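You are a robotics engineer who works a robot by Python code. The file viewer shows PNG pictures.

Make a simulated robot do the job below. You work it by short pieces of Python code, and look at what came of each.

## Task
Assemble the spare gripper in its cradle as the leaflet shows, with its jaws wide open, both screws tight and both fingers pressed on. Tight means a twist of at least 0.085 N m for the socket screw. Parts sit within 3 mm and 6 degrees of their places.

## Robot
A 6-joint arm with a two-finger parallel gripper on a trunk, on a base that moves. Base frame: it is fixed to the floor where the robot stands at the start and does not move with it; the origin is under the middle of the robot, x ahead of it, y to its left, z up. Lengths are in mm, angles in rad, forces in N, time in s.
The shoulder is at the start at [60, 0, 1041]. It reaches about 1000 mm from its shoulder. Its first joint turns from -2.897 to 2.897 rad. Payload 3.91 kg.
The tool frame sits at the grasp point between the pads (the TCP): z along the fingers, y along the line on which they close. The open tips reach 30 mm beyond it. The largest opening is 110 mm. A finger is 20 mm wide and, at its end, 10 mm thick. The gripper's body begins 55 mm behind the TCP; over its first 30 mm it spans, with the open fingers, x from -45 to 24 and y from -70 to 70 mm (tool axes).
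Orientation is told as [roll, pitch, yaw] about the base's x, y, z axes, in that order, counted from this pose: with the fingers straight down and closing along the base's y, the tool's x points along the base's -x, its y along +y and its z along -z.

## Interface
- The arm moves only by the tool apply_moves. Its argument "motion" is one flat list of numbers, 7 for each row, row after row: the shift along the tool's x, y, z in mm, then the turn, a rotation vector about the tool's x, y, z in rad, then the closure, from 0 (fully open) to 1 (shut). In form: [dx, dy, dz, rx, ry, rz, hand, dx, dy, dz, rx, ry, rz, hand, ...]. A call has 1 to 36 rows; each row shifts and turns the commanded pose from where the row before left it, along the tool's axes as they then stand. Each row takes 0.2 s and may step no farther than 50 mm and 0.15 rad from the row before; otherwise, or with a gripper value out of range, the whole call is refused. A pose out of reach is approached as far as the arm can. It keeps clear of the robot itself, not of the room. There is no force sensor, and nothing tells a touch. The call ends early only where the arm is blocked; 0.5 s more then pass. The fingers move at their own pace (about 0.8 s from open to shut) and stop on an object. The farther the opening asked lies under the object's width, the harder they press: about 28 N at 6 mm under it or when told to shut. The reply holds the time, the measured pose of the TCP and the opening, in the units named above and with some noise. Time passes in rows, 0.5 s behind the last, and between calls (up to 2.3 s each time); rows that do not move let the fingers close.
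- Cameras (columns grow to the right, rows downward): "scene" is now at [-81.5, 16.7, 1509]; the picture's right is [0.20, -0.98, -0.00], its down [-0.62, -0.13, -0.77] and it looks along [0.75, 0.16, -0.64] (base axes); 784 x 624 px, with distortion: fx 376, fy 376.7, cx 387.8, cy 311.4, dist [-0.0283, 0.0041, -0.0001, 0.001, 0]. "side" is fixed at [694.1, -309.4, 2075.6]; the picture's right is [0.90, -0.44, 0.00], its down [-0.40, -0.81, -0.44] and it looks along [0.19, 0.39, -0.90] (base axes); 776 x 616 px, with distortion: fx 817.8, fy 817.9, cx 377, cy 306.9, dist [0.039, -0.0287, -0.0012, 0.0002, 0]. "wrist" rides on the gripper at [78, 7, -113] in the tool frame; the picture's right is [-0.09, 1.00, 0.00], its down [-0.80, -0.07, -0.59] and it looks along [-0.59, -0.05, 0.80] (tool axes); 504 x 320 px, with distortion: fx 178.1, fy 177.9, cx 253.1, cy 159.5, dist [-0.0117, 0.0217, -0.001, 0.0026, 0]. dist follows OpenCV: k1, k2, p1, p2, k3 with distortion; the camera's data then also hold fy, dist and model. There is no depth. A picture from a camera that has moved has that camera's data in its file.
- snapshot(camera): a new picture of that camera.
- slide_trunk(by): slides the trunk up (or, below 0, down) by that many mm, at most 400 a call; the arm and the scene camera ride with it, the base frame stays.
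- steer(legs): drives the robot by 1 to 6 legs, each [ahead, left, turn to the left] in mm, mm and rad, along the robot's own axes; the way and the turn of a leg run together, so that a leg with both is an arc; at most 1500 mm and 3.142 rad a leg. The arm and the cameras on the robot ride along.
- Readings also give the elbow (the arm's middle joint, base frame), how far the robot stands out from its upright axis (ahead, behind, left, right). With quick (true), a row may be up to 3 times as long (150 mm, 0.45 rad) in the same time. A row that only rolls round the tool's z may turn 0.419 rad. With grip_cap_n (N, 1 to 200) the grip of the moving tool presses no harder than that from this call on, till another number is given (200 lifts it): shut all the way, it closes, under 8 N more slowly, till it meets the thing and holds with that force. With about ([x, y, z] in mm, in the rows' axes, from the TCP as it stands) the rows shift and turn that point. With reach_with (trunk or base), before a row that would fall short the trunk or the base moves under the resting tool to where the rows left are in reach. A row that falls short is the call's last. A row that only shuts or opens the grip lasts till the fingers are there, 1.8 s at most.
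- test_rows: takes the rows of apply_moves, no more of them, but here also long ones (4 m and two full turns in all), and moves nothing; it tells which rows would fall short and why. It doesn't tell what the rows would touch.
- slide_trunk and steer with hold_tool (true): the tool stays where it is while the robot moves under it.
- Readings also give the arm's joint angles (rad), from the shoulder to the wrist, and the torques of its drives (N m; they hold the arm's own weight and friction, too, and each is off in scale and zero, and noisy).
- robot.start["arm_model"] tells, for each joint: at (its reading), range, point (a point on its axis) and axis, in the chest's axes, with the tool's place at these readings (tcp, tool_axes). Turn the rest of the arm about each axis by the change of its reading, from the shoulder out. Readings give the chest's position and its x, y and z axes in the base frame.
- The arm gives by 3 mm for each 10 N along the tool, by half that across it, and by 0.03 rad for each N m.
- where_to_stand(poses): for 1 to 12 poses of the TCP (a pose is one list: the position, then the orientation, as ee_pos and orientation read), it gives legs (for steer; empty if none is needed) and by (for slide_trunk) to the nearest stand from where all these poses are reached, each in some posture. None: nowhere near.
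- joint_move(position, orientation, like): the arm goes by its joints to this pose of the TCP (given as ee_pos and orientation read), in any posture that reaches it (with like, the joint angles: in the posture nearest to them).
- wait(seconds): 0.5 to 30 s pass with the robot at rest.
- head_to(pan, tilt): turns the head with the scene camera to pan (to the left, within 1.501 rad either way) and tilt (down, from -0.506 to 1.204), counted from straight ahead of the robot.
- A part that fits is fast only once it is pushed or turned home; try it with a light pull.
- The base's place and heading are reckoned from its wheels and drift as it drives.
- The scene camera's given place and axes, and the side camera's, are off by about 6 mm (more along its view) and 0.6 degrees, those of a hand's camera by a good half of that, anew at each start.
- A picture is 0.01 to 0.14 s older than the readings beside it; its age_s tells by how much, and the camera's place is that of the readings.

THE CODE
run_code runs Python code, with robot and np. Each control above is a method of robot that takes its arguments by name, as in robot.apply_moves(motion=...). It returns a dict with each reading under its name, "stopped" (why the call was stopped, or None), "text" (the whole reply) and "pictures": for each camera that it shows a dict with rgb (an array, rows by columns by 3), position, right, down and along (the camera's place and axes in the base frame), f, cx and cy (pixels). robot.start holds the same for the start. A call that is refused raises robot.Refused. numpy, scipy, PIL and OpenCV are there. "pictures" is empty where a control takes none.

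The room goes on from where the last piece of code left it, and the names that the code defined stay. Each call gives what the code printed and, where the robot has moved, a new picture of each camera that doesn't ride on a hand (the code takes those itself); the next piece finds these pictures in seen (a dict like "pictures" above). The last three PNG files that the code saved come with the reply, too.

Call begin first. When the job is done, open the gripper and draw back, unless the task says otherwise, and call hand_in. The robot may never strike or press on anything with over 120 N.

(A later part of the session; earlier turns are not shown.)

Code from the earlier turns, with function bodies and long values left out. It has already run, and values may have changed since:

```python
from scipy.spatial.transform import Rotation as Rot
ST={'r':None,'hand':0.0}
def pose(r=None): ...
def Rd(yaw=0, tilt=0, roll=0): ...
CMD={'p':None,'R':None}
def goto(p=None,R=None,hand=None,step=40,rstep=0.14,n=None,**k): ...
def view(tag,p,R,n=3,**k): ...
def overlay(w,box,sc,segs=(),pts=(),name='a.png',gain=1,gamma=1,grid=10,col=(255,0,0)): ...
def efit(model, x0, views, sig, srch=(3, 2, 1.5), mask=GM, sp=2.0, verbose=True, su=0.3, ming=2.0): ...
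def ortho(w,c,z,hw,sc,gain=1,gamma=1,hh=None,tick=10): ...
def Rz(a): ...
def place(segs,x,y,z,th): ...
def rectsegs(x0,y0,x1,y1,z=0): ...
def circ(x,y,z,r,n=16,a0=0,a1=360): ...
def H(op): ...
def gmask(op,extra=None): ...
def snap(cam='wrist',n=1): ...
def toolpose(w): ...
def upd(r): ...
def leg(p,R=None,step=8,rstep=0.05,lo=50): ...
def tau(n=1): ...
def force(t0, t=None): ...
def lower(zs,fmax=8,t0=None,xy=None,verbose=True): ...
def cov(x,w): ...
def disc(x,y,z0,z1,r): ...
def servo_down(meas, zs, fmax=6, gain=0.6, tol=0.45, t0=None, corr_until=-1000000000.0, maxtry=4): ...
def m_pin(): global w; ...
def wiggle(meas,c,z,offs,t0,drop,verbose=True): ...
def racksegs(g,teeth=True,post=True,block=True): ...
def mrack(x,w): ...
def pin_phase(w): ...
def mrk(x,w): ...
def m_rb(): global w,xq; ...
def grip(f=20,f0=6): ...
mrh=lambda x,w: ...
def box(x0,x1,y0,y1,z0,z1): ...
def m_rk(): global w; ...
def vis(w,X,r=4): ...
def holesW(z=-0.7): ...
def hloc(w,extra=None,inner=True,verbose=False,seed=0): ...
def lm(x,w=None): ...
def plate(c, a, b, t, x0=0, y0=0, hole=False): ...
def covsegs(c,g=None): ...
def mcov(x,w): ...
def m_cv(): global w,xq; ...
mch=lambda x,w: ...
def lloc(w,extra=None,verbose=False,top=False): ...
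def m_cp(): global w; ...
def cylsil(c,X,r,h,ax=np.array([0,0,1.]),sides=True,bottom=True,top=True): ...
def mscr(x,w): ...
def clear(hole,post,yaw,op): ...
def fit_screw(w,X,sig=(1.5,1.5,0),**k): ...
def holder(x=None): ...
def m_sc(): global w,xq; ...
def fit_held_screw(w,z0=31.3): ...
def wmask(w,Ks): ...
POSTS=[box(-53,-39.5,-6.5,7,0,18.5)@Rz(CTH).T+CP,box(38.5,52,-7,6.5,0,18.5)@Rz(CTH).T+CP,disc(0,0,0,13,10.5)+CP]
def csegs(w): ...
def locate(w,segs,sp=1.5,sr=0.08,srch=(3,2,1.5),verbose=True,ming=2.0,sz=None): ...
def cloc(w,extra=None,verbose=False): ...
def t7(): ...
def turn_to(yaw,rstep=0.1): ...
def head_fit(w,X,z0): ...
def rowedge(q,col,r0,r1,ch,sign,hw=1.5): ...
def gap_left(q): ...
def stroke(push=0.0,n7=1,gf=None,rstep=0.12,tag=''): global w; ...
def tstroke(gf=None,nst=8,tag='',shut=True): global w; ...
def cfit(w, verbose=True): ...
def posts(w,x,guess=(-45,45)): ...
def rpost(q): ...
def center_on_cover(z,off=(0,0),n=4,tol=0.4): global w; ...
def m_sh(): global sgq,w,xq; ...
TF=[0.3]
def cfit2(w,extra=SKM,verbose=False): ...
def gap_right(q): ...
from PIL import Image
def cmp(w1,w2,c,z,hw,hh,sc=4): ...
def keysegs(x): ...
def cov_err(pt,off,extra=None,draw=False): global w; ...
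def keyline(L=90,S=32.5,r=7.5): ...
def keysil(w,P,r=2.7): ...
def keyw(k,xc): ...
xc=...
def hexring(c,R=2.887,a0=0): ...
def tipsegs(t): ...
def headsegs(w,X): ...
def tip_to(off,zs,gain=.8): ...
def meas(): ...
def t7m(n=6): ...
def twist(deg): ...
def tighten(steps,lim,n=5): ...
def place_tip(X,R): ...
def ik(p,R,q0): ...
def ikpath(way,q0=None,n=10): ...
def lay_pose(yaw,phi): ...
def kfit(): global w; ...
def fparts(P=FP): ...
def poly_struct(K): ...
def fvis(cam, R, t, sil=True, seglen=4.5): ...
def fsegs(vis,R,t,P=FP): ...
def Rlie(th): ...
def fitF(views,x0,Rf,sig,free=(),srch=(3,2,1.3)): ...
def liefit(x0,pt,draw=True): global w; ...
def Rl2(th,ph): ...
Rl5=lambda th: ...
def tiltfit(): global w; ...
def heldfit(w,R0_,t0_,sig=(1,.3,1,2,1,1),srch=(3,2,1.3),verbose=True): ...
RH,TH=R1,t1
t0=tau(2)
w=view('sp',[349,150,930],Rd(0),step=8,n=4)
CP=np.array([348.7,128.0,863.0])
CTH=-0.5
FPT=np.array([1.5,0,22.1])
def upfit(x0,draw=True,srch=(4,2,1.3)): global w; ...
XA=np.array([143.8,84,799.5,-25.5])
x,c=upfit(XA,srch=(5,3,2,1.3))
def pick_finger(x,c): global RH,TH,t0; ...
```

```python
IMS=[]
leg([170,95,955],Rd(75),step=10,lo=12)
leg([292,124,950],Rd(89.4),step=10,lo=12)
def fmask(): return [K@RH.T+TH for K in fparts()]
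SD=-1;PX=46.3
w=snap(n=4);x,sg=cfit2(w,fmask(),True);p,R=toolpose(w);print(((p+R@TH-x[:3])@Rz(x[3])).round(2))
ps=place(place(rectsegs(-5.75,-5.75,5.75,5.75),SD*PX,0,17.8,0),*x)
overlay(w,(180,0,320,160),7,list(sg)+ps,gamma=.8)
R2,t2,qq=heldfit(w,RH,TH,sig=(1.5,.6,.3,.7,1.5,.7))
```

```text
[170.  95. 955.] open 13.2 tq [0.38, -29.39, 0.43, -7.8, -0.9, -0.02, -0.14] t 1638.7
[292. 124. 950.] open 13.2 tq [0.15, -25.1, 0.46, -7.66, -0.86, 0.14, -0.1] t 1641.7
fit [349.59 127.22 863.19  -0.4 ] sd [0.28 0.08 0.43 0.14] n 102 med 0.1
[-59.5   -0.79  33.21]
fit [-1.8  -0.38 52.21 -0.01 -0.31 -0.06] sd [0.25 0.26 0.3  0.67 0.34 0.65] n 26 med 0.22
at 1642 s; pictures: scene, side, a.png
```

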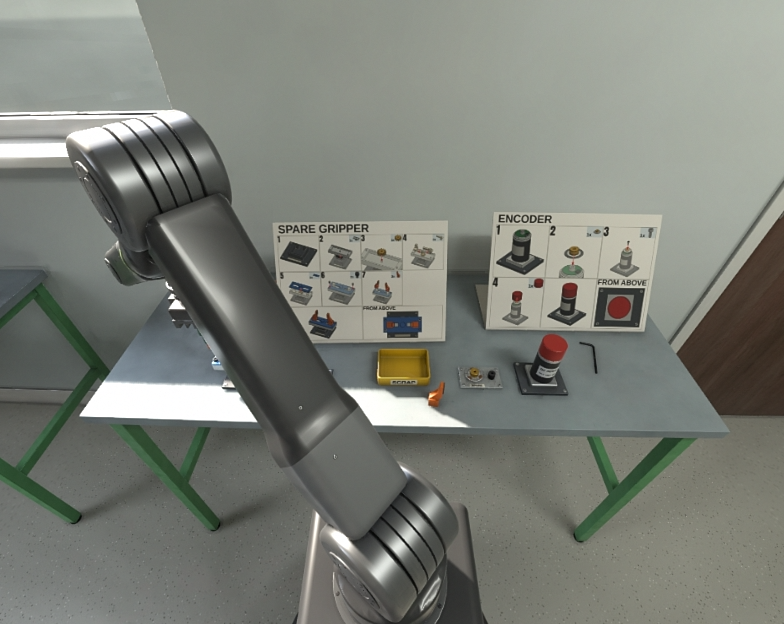

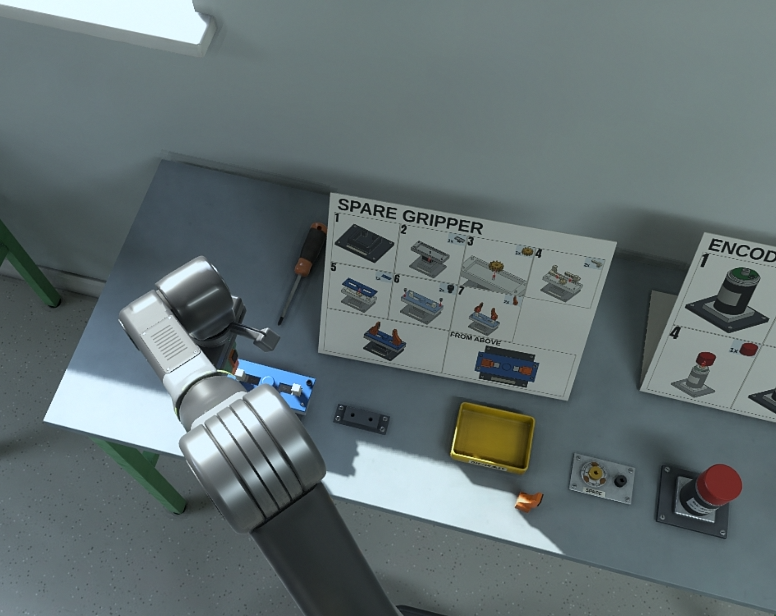

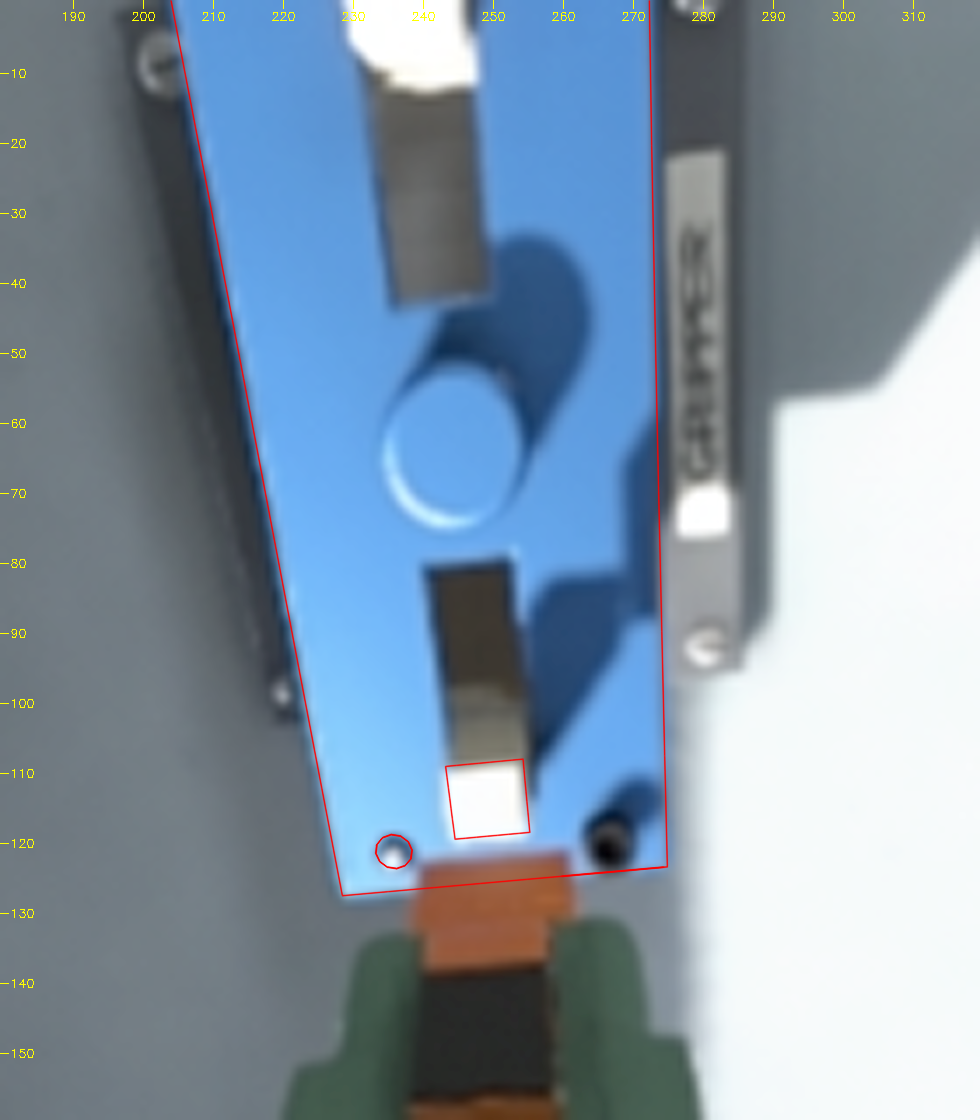

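```python
OBS=[]
def cfit3(w,extra,verbose=False,tilt=False):
    w['mask']=wmask(dict(w,mask=gmask(w['open'],extra)),POSTS[:2]+OBS)
    def m(x,w_):
        c=(w_['position']-CP)@Rz(CTH);S=plate(c,68.1,28.1,TF[0])+[circ(a*61,-a*18,-.3,3.1,12) for a in(-1,1)]*2
        for a in(-1,1):
            S+=[[(a*16.2,-6,0),(a*16.2,6,0)]]*2+[[(a*18,s*6.9,0),(a*33,s*6.9,0)] for s in(-1,1)]
        R=Rz(x[3])@Rot.from_euler('xy',x[4:6],degrees=True).as_matrix()
        return [np.array(s_,float)@R.T+x[:3] for s_ in S]
    x=efit(m,list(CP)+[CTH,0,0],[w],[2,2,1.2,1.0]+[2*tilt]*2,srch=(3,1.8,1.2),verbose=verbose,ming=3);return x,m(x,w)
def fmeas(draw=False):
    global w,xc
    w=snap(n=2);xc,sg=cfit3(w,fmask());p,R=toolpose(w);e=(p+R@TH-xc[:3])@Rz(xc[3])-[SD*PX,0,17.8]
    if draw: overlay(w,(180,0,320,170),6.5,list(sg)+place(place(rectsegs(-5.75,-5.75,5.75,5.75),SD*PX,0,17.8,0),*xc[:4]),gamma=.8)
    return e
TH=np.array([-1.7,-.35,52.2])
e=fmeas();print(e.round(2),xc.round(2))
for z in(945,940,937):
    goto([CMD['p'][0]-.9*e[0],CMD['p'][1]-.9*e[1],z],step=4);e=fmeas();print(z,e.round(2),xc.round(2))
e=fmeas(True)
```

```text
[-13.05  -0.84  15.4 ] [349.4  127.3  863.16  -0.4    0.     0.  ]
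945 [-1.64  0.85 11.83] [349.07 125.89 862.47  -0.69   0.     0.  ]
940 [0.13 0.57 6.56] [349.45 127.21 862.59  -0.58   0.     0.  ]
937 [0.39 0.35 3.27] [350.44 127.99 862.71  -0.5    0.     0.  ]
at 1644 s; pictures: scene, side, a.png
```

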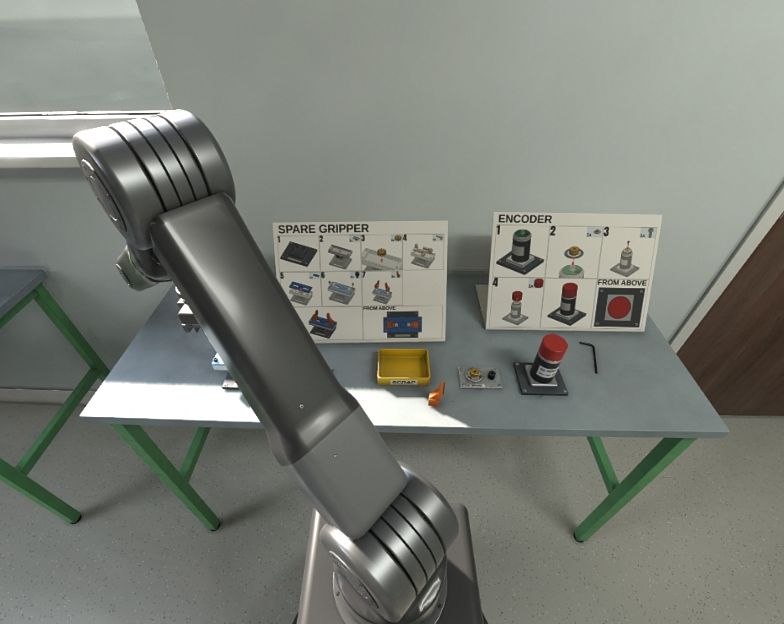

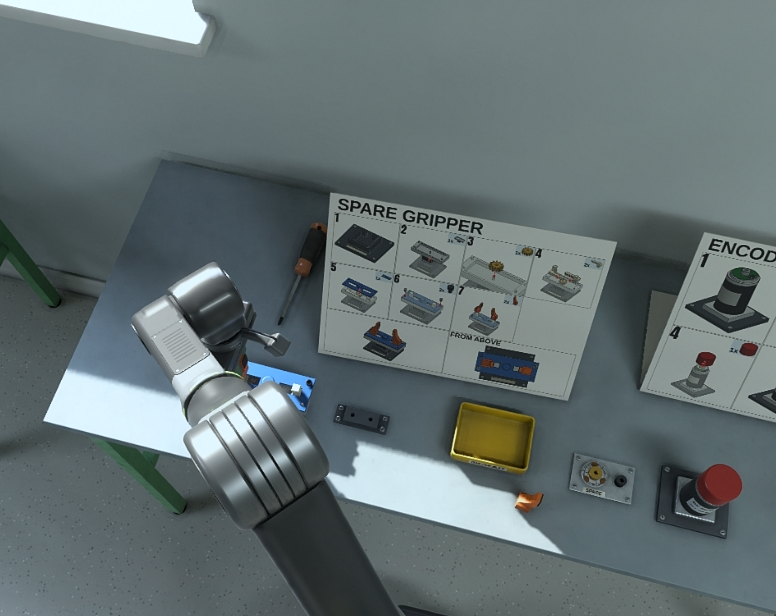

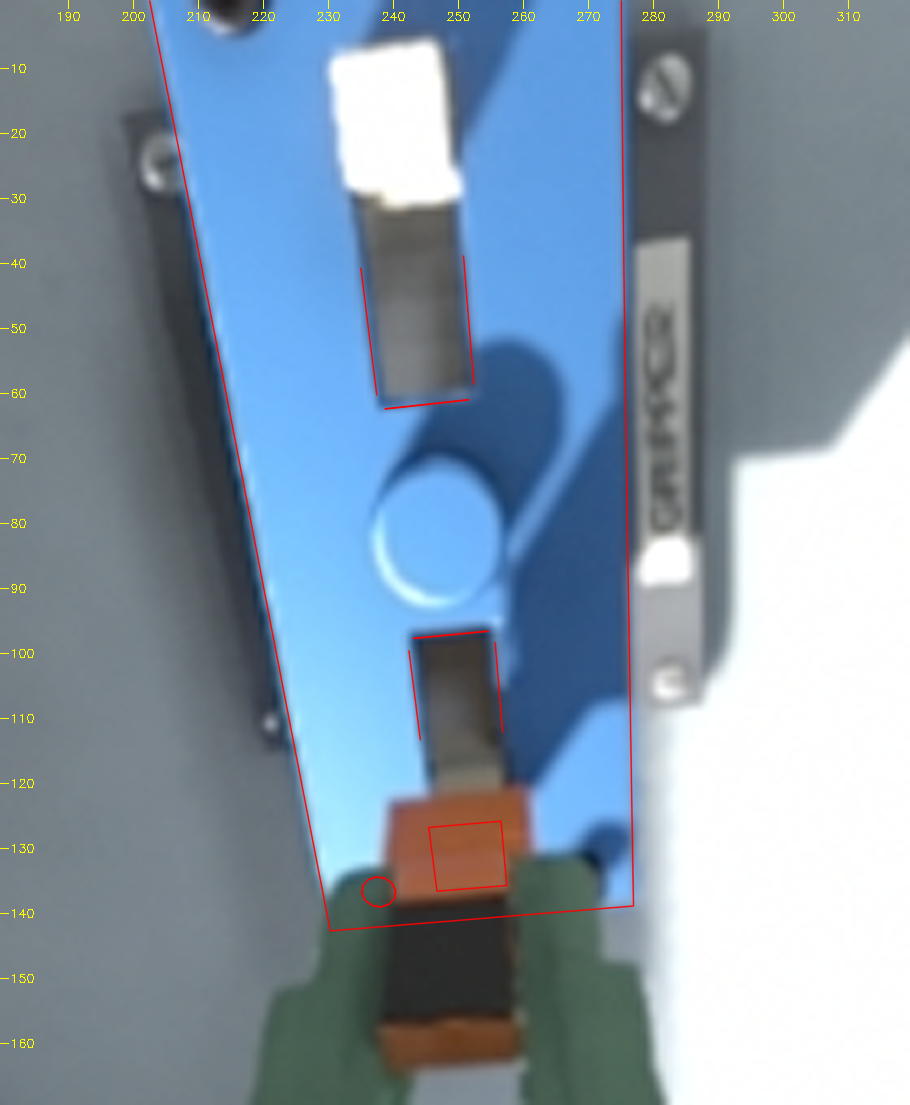

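```python
t0=tau(4)
ok=servo_down(fmeas,[935.5,934.5,933.5,932.5,931.5,930,928,926,924,922,920.5,919,918,917,916],fmax=6,tol=.4,t0=t0,corr_until=0.3,maxtry=3)
print(ok);e=fmeas(True)
```

```text
cmd [304.  123.7 935.5] e [-0.46 -0.2   3.21] F [-0.   0.3 -0.7] op 13.2 k 3
cmd [304.7 123.2 934.5] e [-0.51 -0.42  1.49] F [ 0.1 -0.1 -0.1] op 13.2 k 3
cmd [305.  123.5 933.5] e [0.29 0.25 1.34] F [ 0.3 -0.2 -0.1] op 13.2 k 0
cmd [304.8 123.4 932.5] e [-0.29  0.48 -0.69] F [ 0.  -0.1  0.3] op 13.2 k 0
cmd [304.8 123.4 931.5] e [-0.46  0.34 -1.02] F [-0.2 -0.1  3.1] op 13.2 k 0
cmd [304.8 123.4 930. ] e [-0.42  0.26 -3.4 ] F [ 0.1 -0.  -0. ] op 13.2 k 0
cmd [304.8 123.4 928. ] e [-0.37  0.1  -5.27] F [-0.1 -0.   0.3] op 13.2 k 0
cmd [304.8 123.4 926. ] e [-1.21  0.74 -7.46] F [ 0.1 -0.1 -0.6] op 13.2 k 0
cmd [304.8 123.4 924. ] e [ 0.11 -0.65 -8.79] F [-0.1  0.   0. ] op 13.2 k 0
cmd [304.8 123.4 922. ] e [ -0.73  -0.77 -11.28] F [-0.   0.1  0.4] op 13.2 k 0
cmd [304.8 123.4 920.5] e [ -0.3   -0.53 -12.72] F [-0.1  0.1 -0.6] op 13.2 k 0
cmd [304.8 123.4 919. ] e [ -0.27  -0.72 -13.53] F [-0.   0.   0.4] op 13.2 k 0
cmd [304.8 123.4 918. ] e [ -0.21  -0.79 -14.65] F [-0.1  0.1  0.5] op 13.2 k 0
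cmd [304.8 123.4 917. ] e [  0.4   -0.77 -15.12] F [-1.4  0.8  2. ] op 13.2 k 0
cmd [304.8 123.4 916. ] e [  0.42  -0.79 -15.17] F [-0.8  0.7  3. ] op 13.2 k 0
True
at 1656 s; pictures: scene, side, a.png
```

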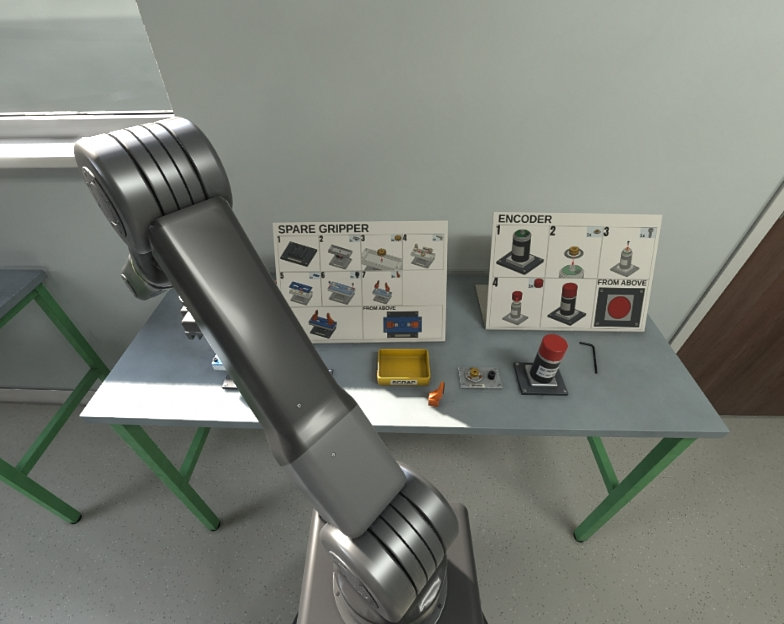

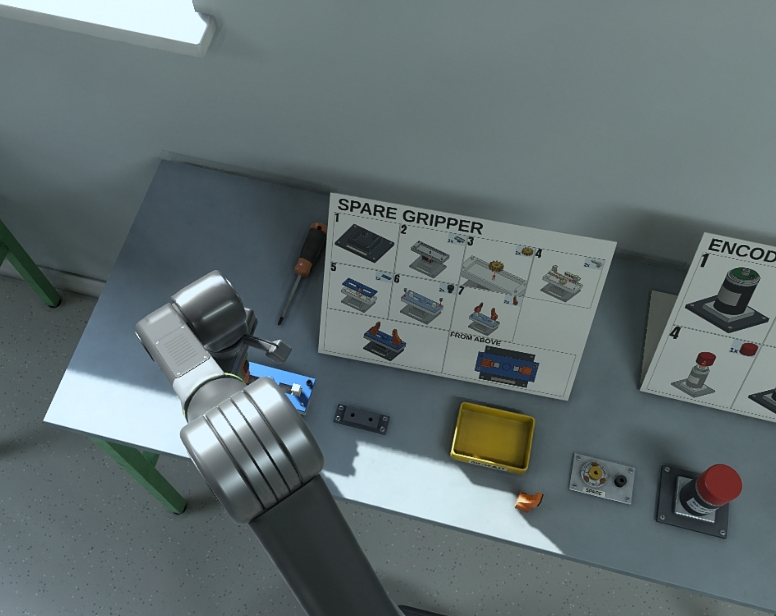

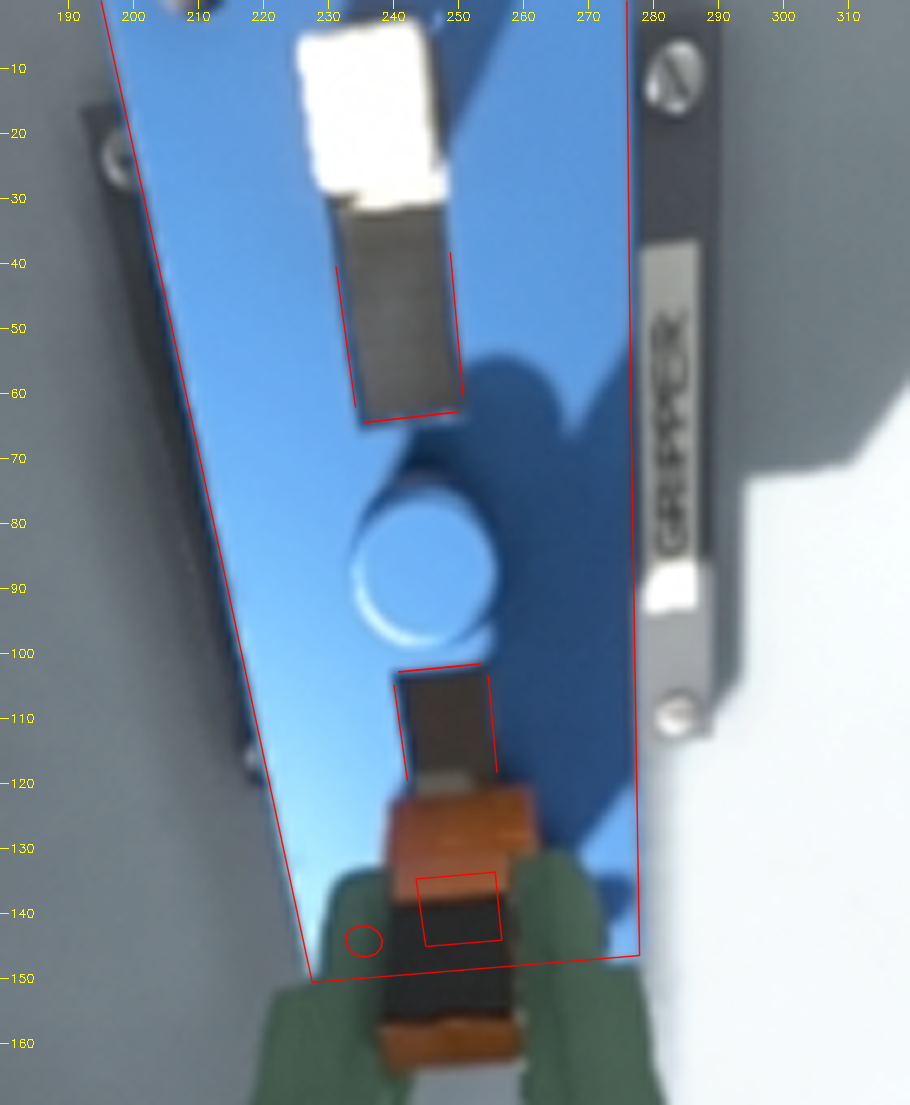

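```python
def press(n,fmax):
    for k_ in range(n):
        goto(CMD['p']+[0,0,-1.],step=3);e=fmeas();f=force(t0,tau(2));xt=cfit3(w,fmask(),tilt=True)[0]
        print(CMD['p'][2].round(1),'e',e.round(2),'F',f.round(1),'tcp z',pose()[0][2].round(1),'tilt',xt[4:6].round(2),'op',ST['r']['opening'])
        if f[2]>fmax: break
press(9,24)
```

```text
915.0 e [  0.34  -0.75 -14.97] F [-1.   1.2  5.7] tcp z 917.4 tilt [-0.82 -0.07] op 13.2
914.0 e [  0.29  -0.66 -14.87] F [-0.7  0.8  7.6] tcp z 917.3 tilt [-0.9  -0.27] op 13.2
913.0 e [  0.22  -0.65 -15.13] F [-0.6  0.8 10.1] tcp z 917.2 tilt [-0.92 -0.31] op 13.2
912.0 e [  0.23  -0.6  -15.21] F [-0.   0.8 14.9] tcp z 917.2 tilt [-0.91 -0.5 ] op 13.2
911.0 e [  0.22  -0.57 -15.28] F [ 0.3  0.9 17.2] tcp z 917.1 tilt [-0.95 -0.48] op 13.2
910.0 e [  1.09  -0.45 -15.46] F [ 0.6 -1.5 19.6] tcp z 917.0 tilt [-0.99 -1.51] op 13.2
909.0 e [  0.11  -0.26 -15.91] F [ 0.8 -1.8 19.4] tcp z 917.2 tilt [-1.19 -0.89] op 13.2
908.0 e [  0.08  -0.13 -16.14] F [ 0.7 -2.1 21.6] tcp z 917.2 tilt [-1.23 -0.78] op 13.2
907.0 e [  1.06  -0.08 -16.  ] F [ 0.9 -2.2 23.7] tcp z 917.1 tilt [-0.63 -0.97] op 13.2
at 1663 s; pictures: scene, side
```

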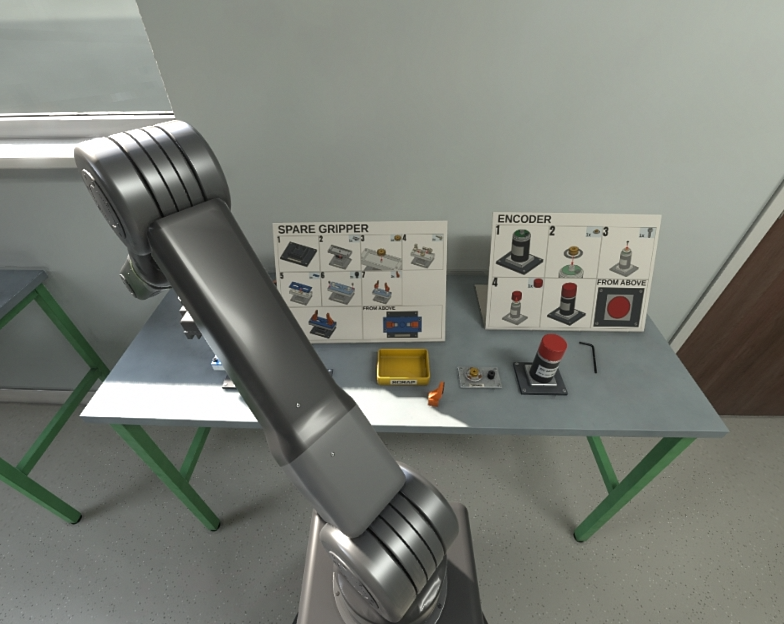

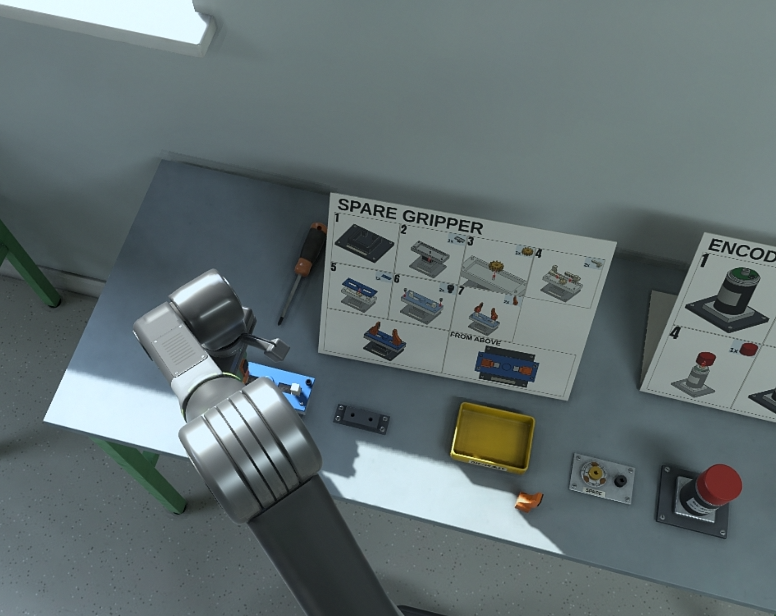

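```python
goto([CMD['p'][0],CMD['p'][1],916],step=3);print(fmeas().round(2),force(t0).round(1))
def pull(n,fmin=-3.5):
    for k_ in range(n):
        goto(CMD['p']+[0,0,.8],step=3);e=fmeas();f=force(t0,tau(3));xt=cfit3(w,fmask(),tilt=True)[0]
        print(CMD['p'][2].round(1),'e',e.round(2),'F',f.round(1),'tcp z',pose()[0][2].round(1),'tilt',xt[4:6].round(2),'cover z',xt[2].round(1))
        if f[2]<fmin: break
pull(6)
```

```text
[  0.    -0.06 -15.44] [ 0.1 -0.8  2.8]
916.8 e [ -0.08  -0.   -15.45] F [-0.1 -0.2  2.9] tcp z 917.8 tilt [-1.15  0.21] cover z 863.9
917.6 e [ -0.46  -0.43 -14.99] F [0.1 0.2 0.1] tcp z 917.7 tilt [-1.31 -0.17] cover z 862.0
918.4 e [ -0.78   0.61 -15.61] F [-0.1  0.1 -0.3] tcp z 917.5 tilt [-1.19  0.11] cover z 862.7
919.2 e [ -0.68   0.58 -14.82] F [-0.4 -1.6 -1.9] tcp z 918.5 tilt [-0.92 -0.06] cover z 863.6
920.0 e [ -0.56   0.39 -14.14] F [ 0.3  0.2 -5.4] tcp z 918.9 tilt [-0.57  0.23] cover z 863.2
at 1671 s; pictures: scene, side
```

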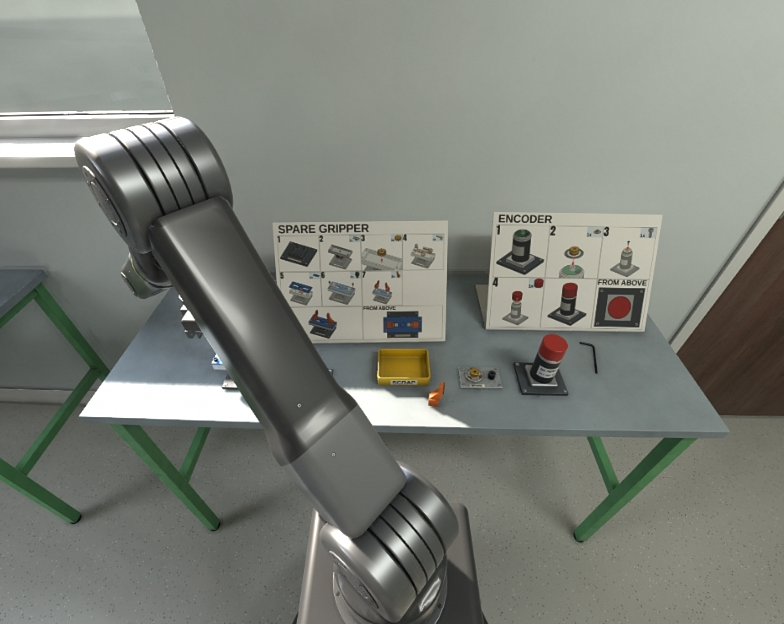

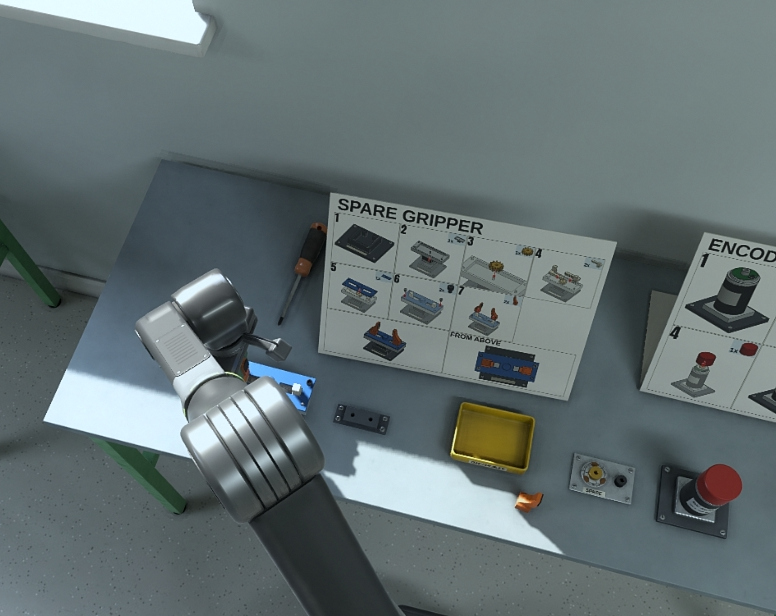

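```python
goto([CMD['p'][0],CMD['p'][1],917],step=2);print(fmeas().round(2),force(t0).round(1))
for z in(912,908,906,904,902,900):
    goto([CMD['p'][0],CMD['p'][1],z],step=2);e=fmeas();f=force(t0,tau(2));xt=cfit3(w,fmask(),tilt=True)[0]
    print(z,'e',e.round(2),'F',f.round(1),'tcp z',pose()[0][2].round(1),'tilt',xt[4:6].round(2),'op',ST['r']['opening'])
    if f[2]>38 or abs(xt[5])>2.5: break
goto([CMD['p'][0],CMD['p'][1],917],step=2);print(fmeas(True).round(2),force(t0).round(1),pose()[0])
R2,t2,qq=heldfit(w,RH,TH,sig=(1.5,.6,.3,.7,1.5,.7))
```

```text
[  0.14   0.21 -15.29] [-0.3 -0.4  2.3]
912 e [  0.11   0.23 -15.68] F [-0.1  0.4 14.5] tcp z 916.8 tilt [-0.58 -0.01] op 13.2
908 e [  0.12   0.27 -16.01] F [ 1.   0.2 21.4] tcp z 916.6 tilt [-0.56 -0.45] op 13.2
906 e [  0.94   0.35 -16.5 ] F [ 1.4 -0.  25.4] tcp z 917.2 tilt [-0.81 -0.84] op 13.2
904 e [  1.06   0.42 -16.75] F [ 0.1 -0.4 30. ] tcp z 917.1 tilt [-0.69 -1.41] op 13.2
902 e [  0.03   0.39 -16.52] F [-0.3 -0.8 34. ] tcp z 917.1 tilt [-0.76 -1.15] op 13.2
900 e [ -0.05   0.51 -16.85] F [ 0.1 -3.4 38. ] tcp z 916.9 tilt [-0.77 -1.24] op 13.3
[  0.11   0.16 -15.59] [0.2 0.5 1.9] [303.981 127.109 916.9  ]
fit [-1.37  0.07 52.24  0.15  0.2  -0.05] sd [0.27 0.22 0.3  0.66 0.31 0.65] n 26 med 0.13
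at 1681 s; pictures: scene, side, a.png
```

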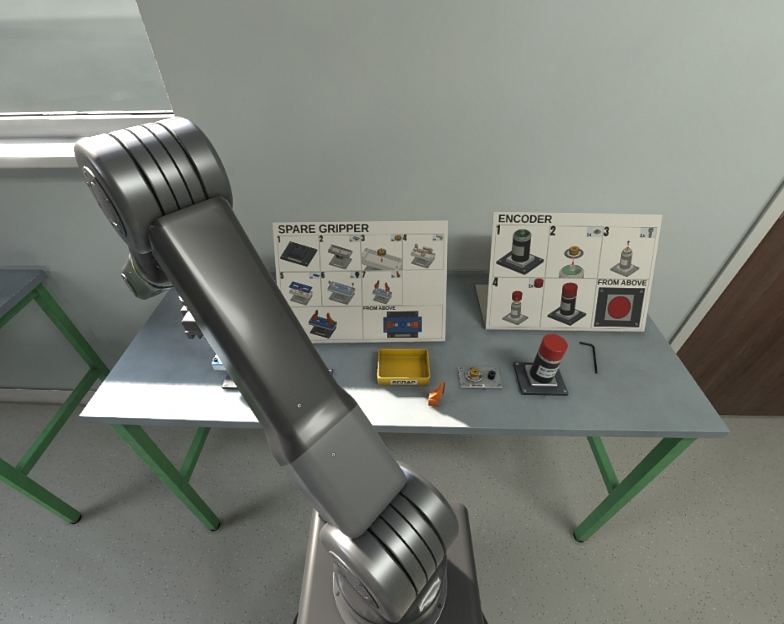

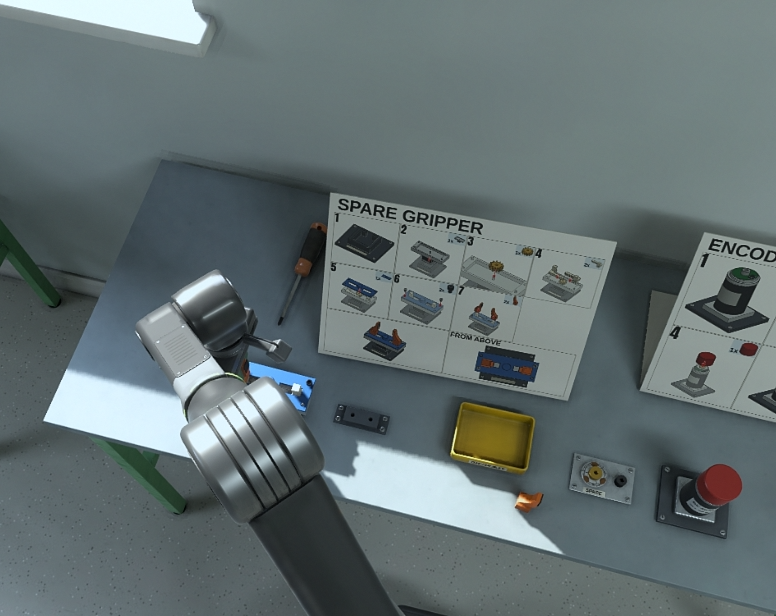

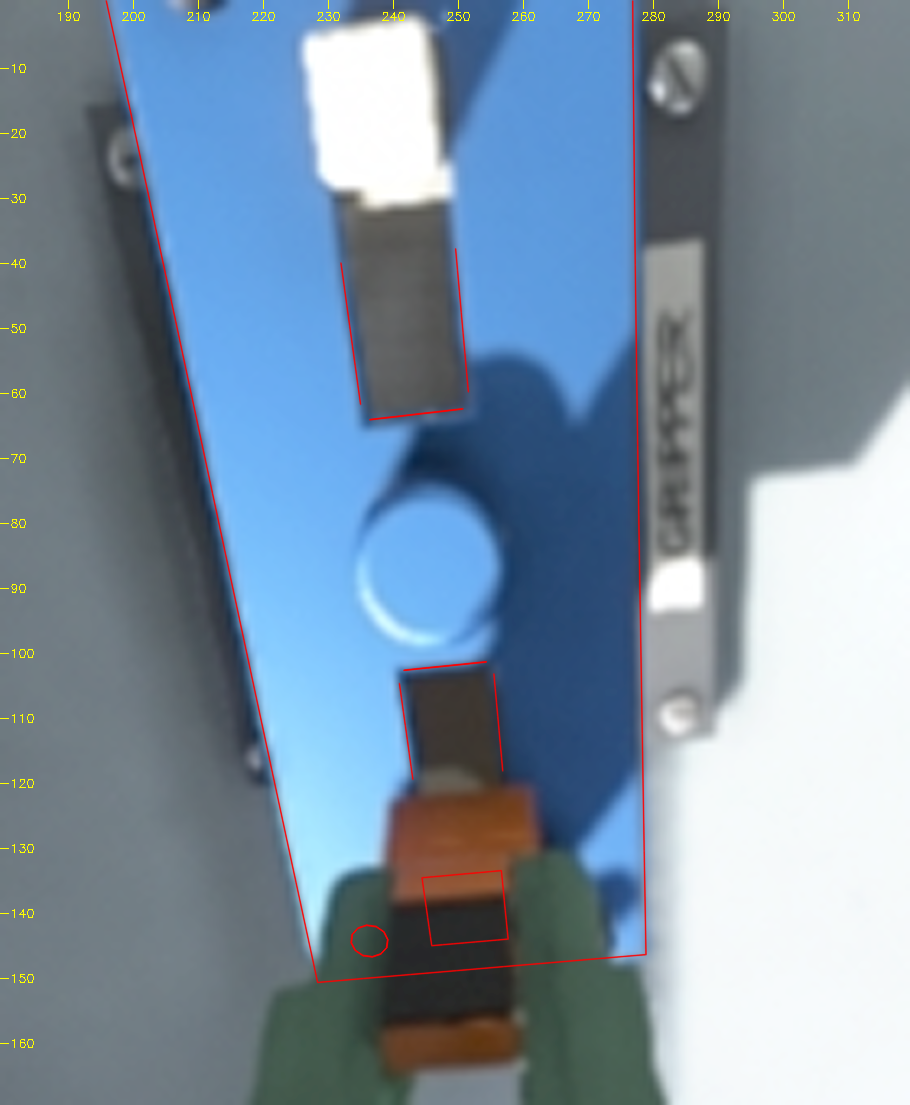

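```python
goto(CMD['p']+[0,0,1],step=2);goto(hand=H(30));goto(CMD['p']+[0,0,62],step=6)
w=snap(n=3);Image.fromarray(w['rgb']).resize((1512,960),Image.BICUBIC).save('b.png')
goto([420,100,1000],Rd(85),step=20)
XB=np.array([778.6,61.1,799.5,-6.5])
goto([781,57,960],Rd(83.5),step=30)
goto([781,57,910],step=10)
x,c=upfit(XB,srch=(5,3,2,1.3))
```

```text
fit [778.05  61.41 799.26  -7.95] sd [0.26 0.19 0.48 0.9 ] n 57 med 0.18
point in tool [-0.3 -0.6 87.7]
at 1692 s; pictures: scene, side, b.png, a.png
```

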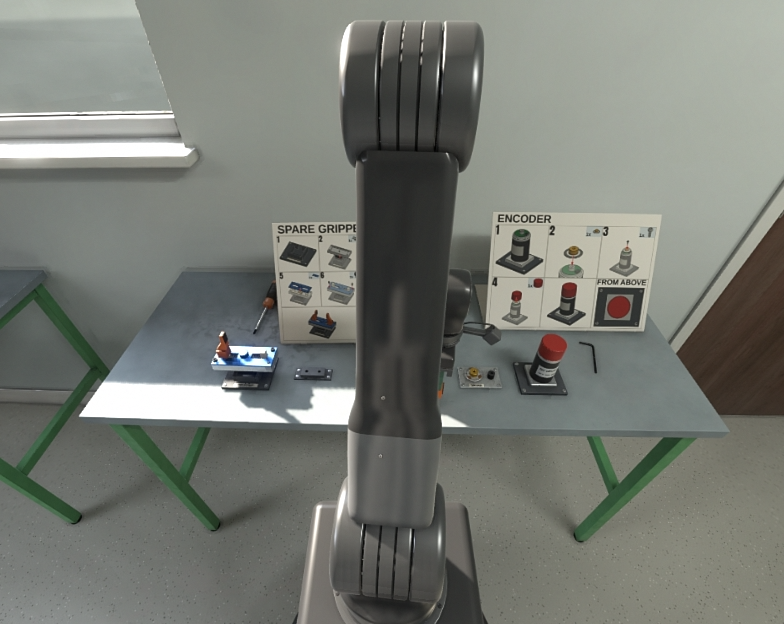

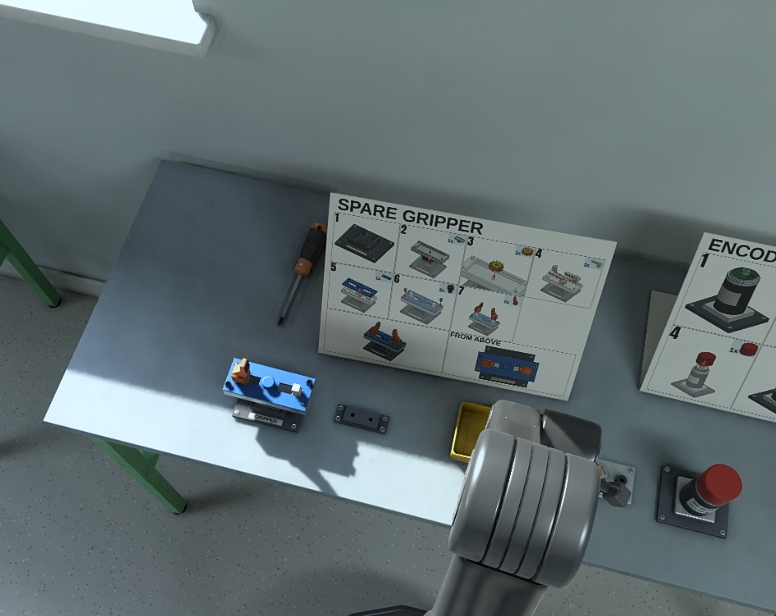

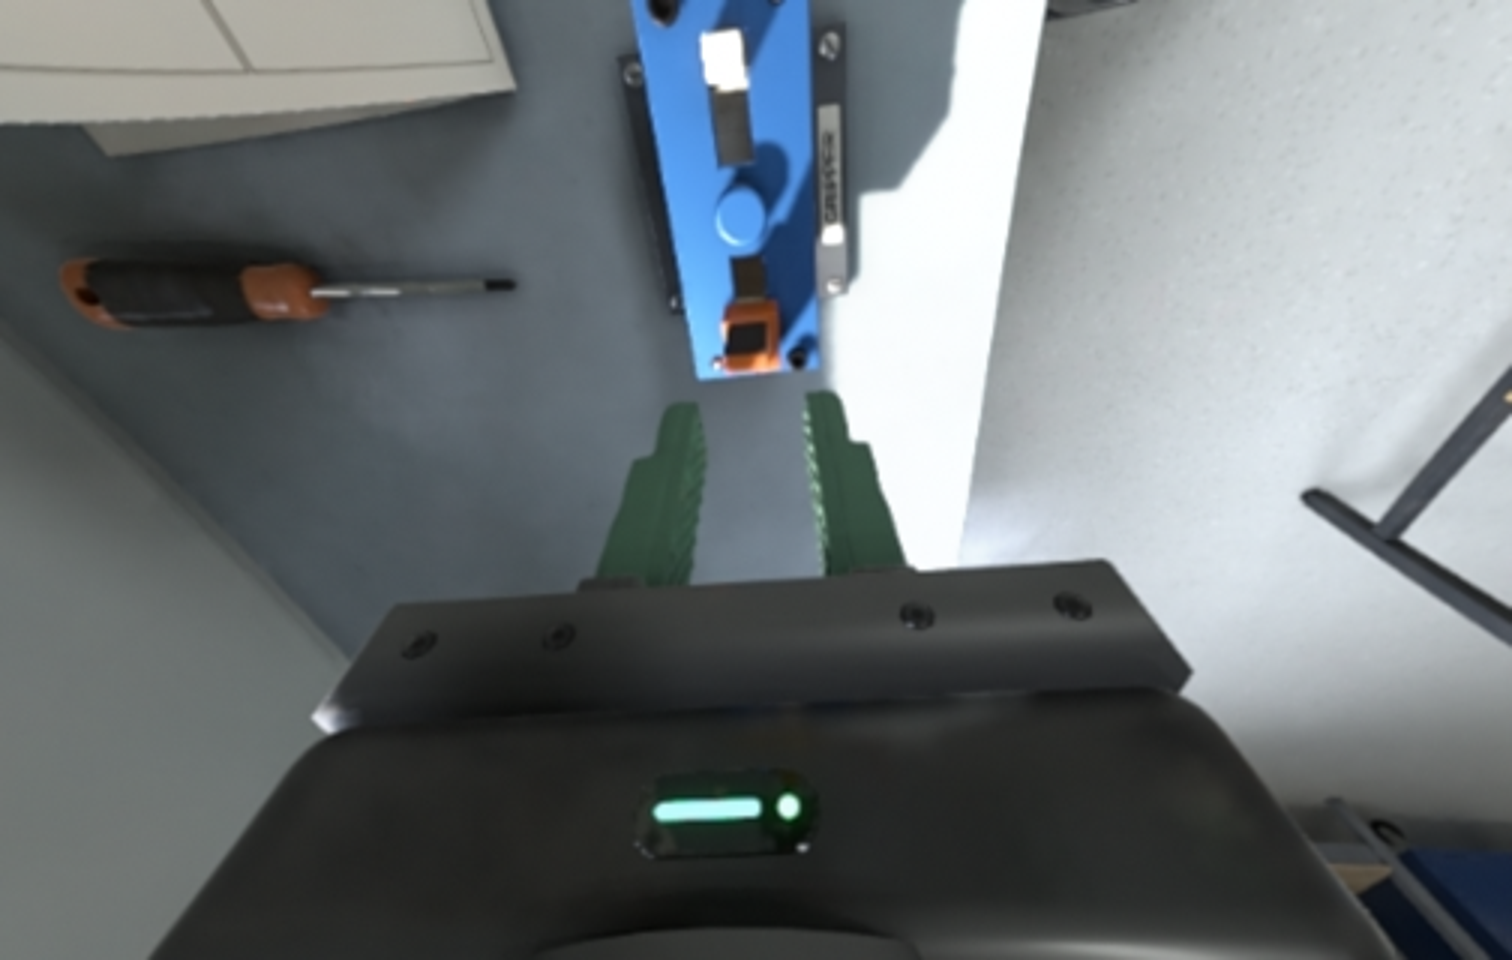

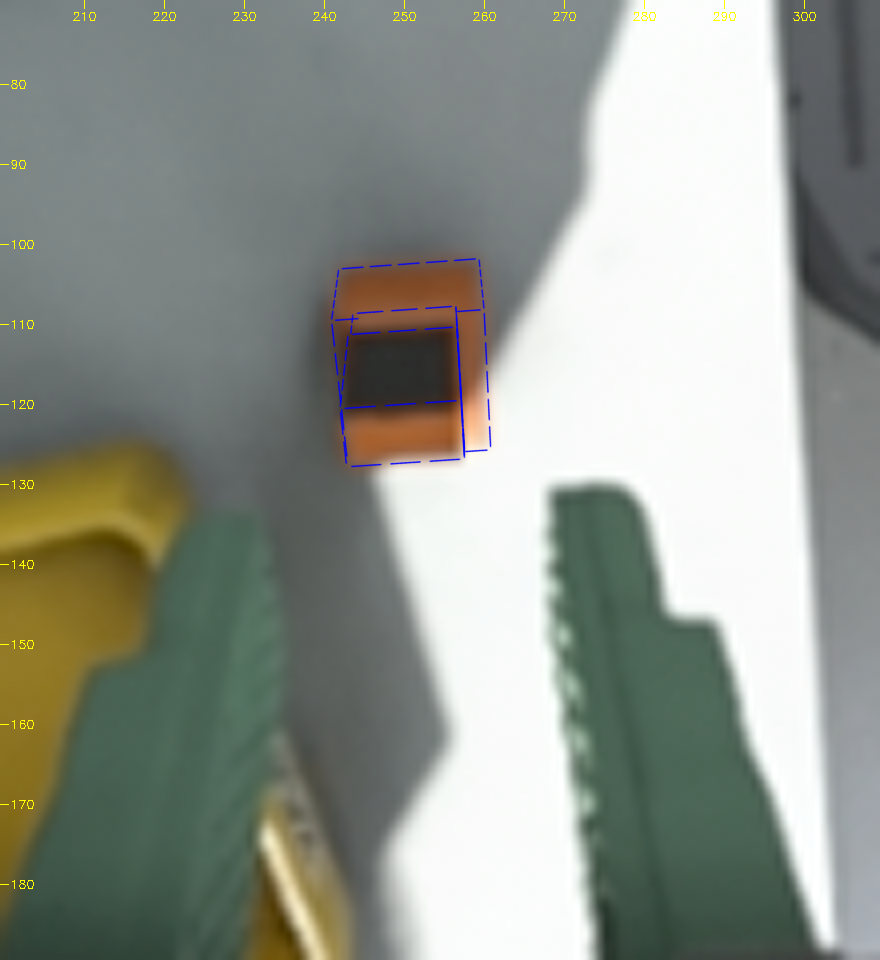

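```python
wl=pick_finger(x,c)
```

```text
fit [777.84  62.87 799.41  -8.59] sd [0.26 0.17 0.46 0.8 ] n 63 med 0.08
point in tool [-1.3 -1.4 63.2]
fit [776.47  62.52 799.25  -8.25] sd [0.27 0.16 0.43 0.75] n 67 med 0.09
point in tool [-1.6 -0.2 44.3]
fit [777.09  62.12 799.3   -8.22] sd [0.27 0.14 0.42 0.68] n 66 med 0.1
point in tool [ 0.6  0.1 35.5]
fit [777.24  63.24 799.08  -7.76] sd [0.28 0.15 0.43 0.79] n 61 med 0.13
point in tool [ 0.4 -1.1 32. ]
fit [779.08  62.55 798.88  -8.68] sd [0.29 0.12 0.46 0.56] n 63 med 0.18
point in tool [ 0.8 -0.1 30. ]
Traceback (most recent call last):
  File "code160", line 2, in <module>
    wl=pick_finger(x,c)
  File "code152", line 11, in pick_finger
    t0=tau(3);assert c[2]>30.8
                     ^^^^^^^^^
AssertionError
at 1698 s; pictures: scene, side
```

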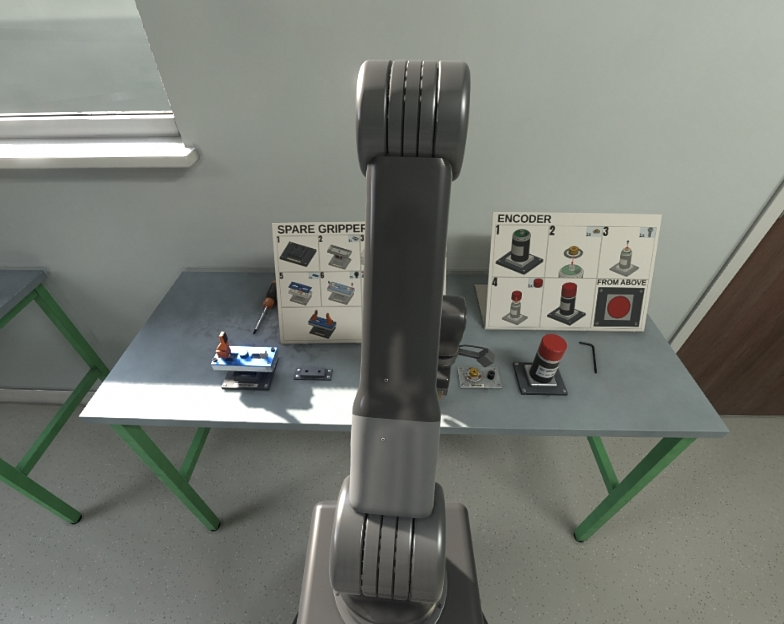

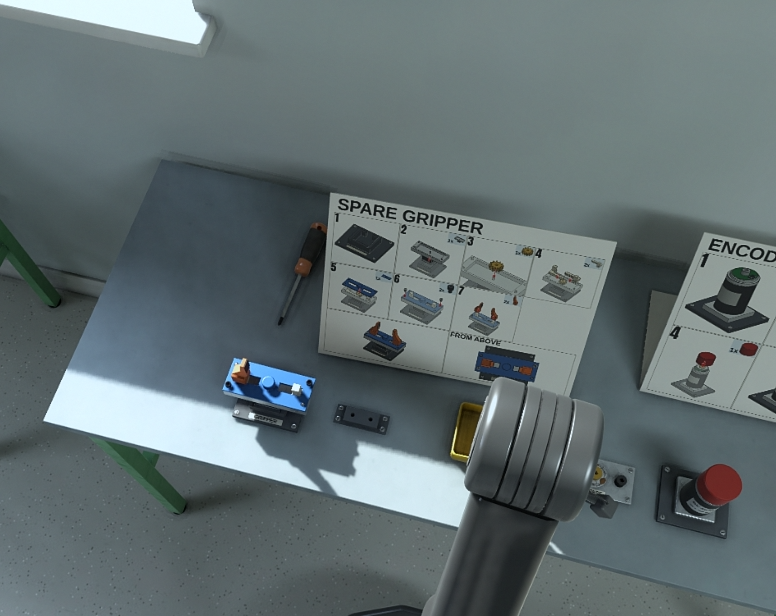

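```python
goto(CMD['p']+[0,0,2],step=3)
x,c=upfit(np.array([778,62.5,799.5,-8.3]),False,srch=(3,2,1.3));t0=tau(3)
goto(hand=H(17));print('open',ST['r']['opening'],force(t0).round(1))
ok=lower(np.arange(855,847,-.8),fmax=2.0,t0=t0)
x,c=upfit(np.r_[x[:2],799.5,x[3]],False,srch=(3,2,1.3));p,R=toolpose(w);TH=(x[:3]-p)@R;print('origin in tool',TH.round(2))
grip(200,6);print(force(t0).round(1))
goto(CMD['p']+[0,0,20],step=4);wl=snap(n=4)
RH,TH,qq=heldfit(wl,np.diag([1.,-1,-1]),[TH[0],-.35,52.1],sig=(1.5,.6,.3,.7,1.5,.7))
a=overlay(qq,(215,105,285,190),11,fsegs(fvis(qq['position'],RH,TH,False),RH,TH),col=(0,0,255),gamma=.8)
```

```text
fit [778.82  62.15 799.12  -7.84] sd [0.27 0.15 0.42 0.78] n 64 med 0.16
point in tool [-0.2 -0.5 34.5]
open 17.7 [-0.   0.1 -0. ]
z 855.0 err [-1.5  4.1 -1.6] F [-0.6  0.5 -1.6] open 17.7
z 854.2 err [-1.   3.8 -2.2] F [ 0.   0.  -0.3] open 17.7
z 853.4 err [-0.8  3.6 -1.9] F [-0.5  0.   0.8] open 17.7
z 852.6 err [ 0.3  4.3 -0.3] F [-0.4 -1.2  6.2] open 17.7
fit [778.49  62.03 799.23  -7.76] sd [0.3  0.28 0.46 1.34] n 31 med 0.18
point in tool [-0.8 -0.5 30.3]
origin in tool [-2.27 -0.51 52.44]
grip 13.9 13.2
[0.9 0.2 4.2]
fit [-2.47 -0.36 52.14 -0.01 -0.31 -0.07] sd [0.25 0.25 0.3  0.67 0.3  0.64] n 25 med 0.13
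at 1707 s; pictures: scene, side, a.png
```

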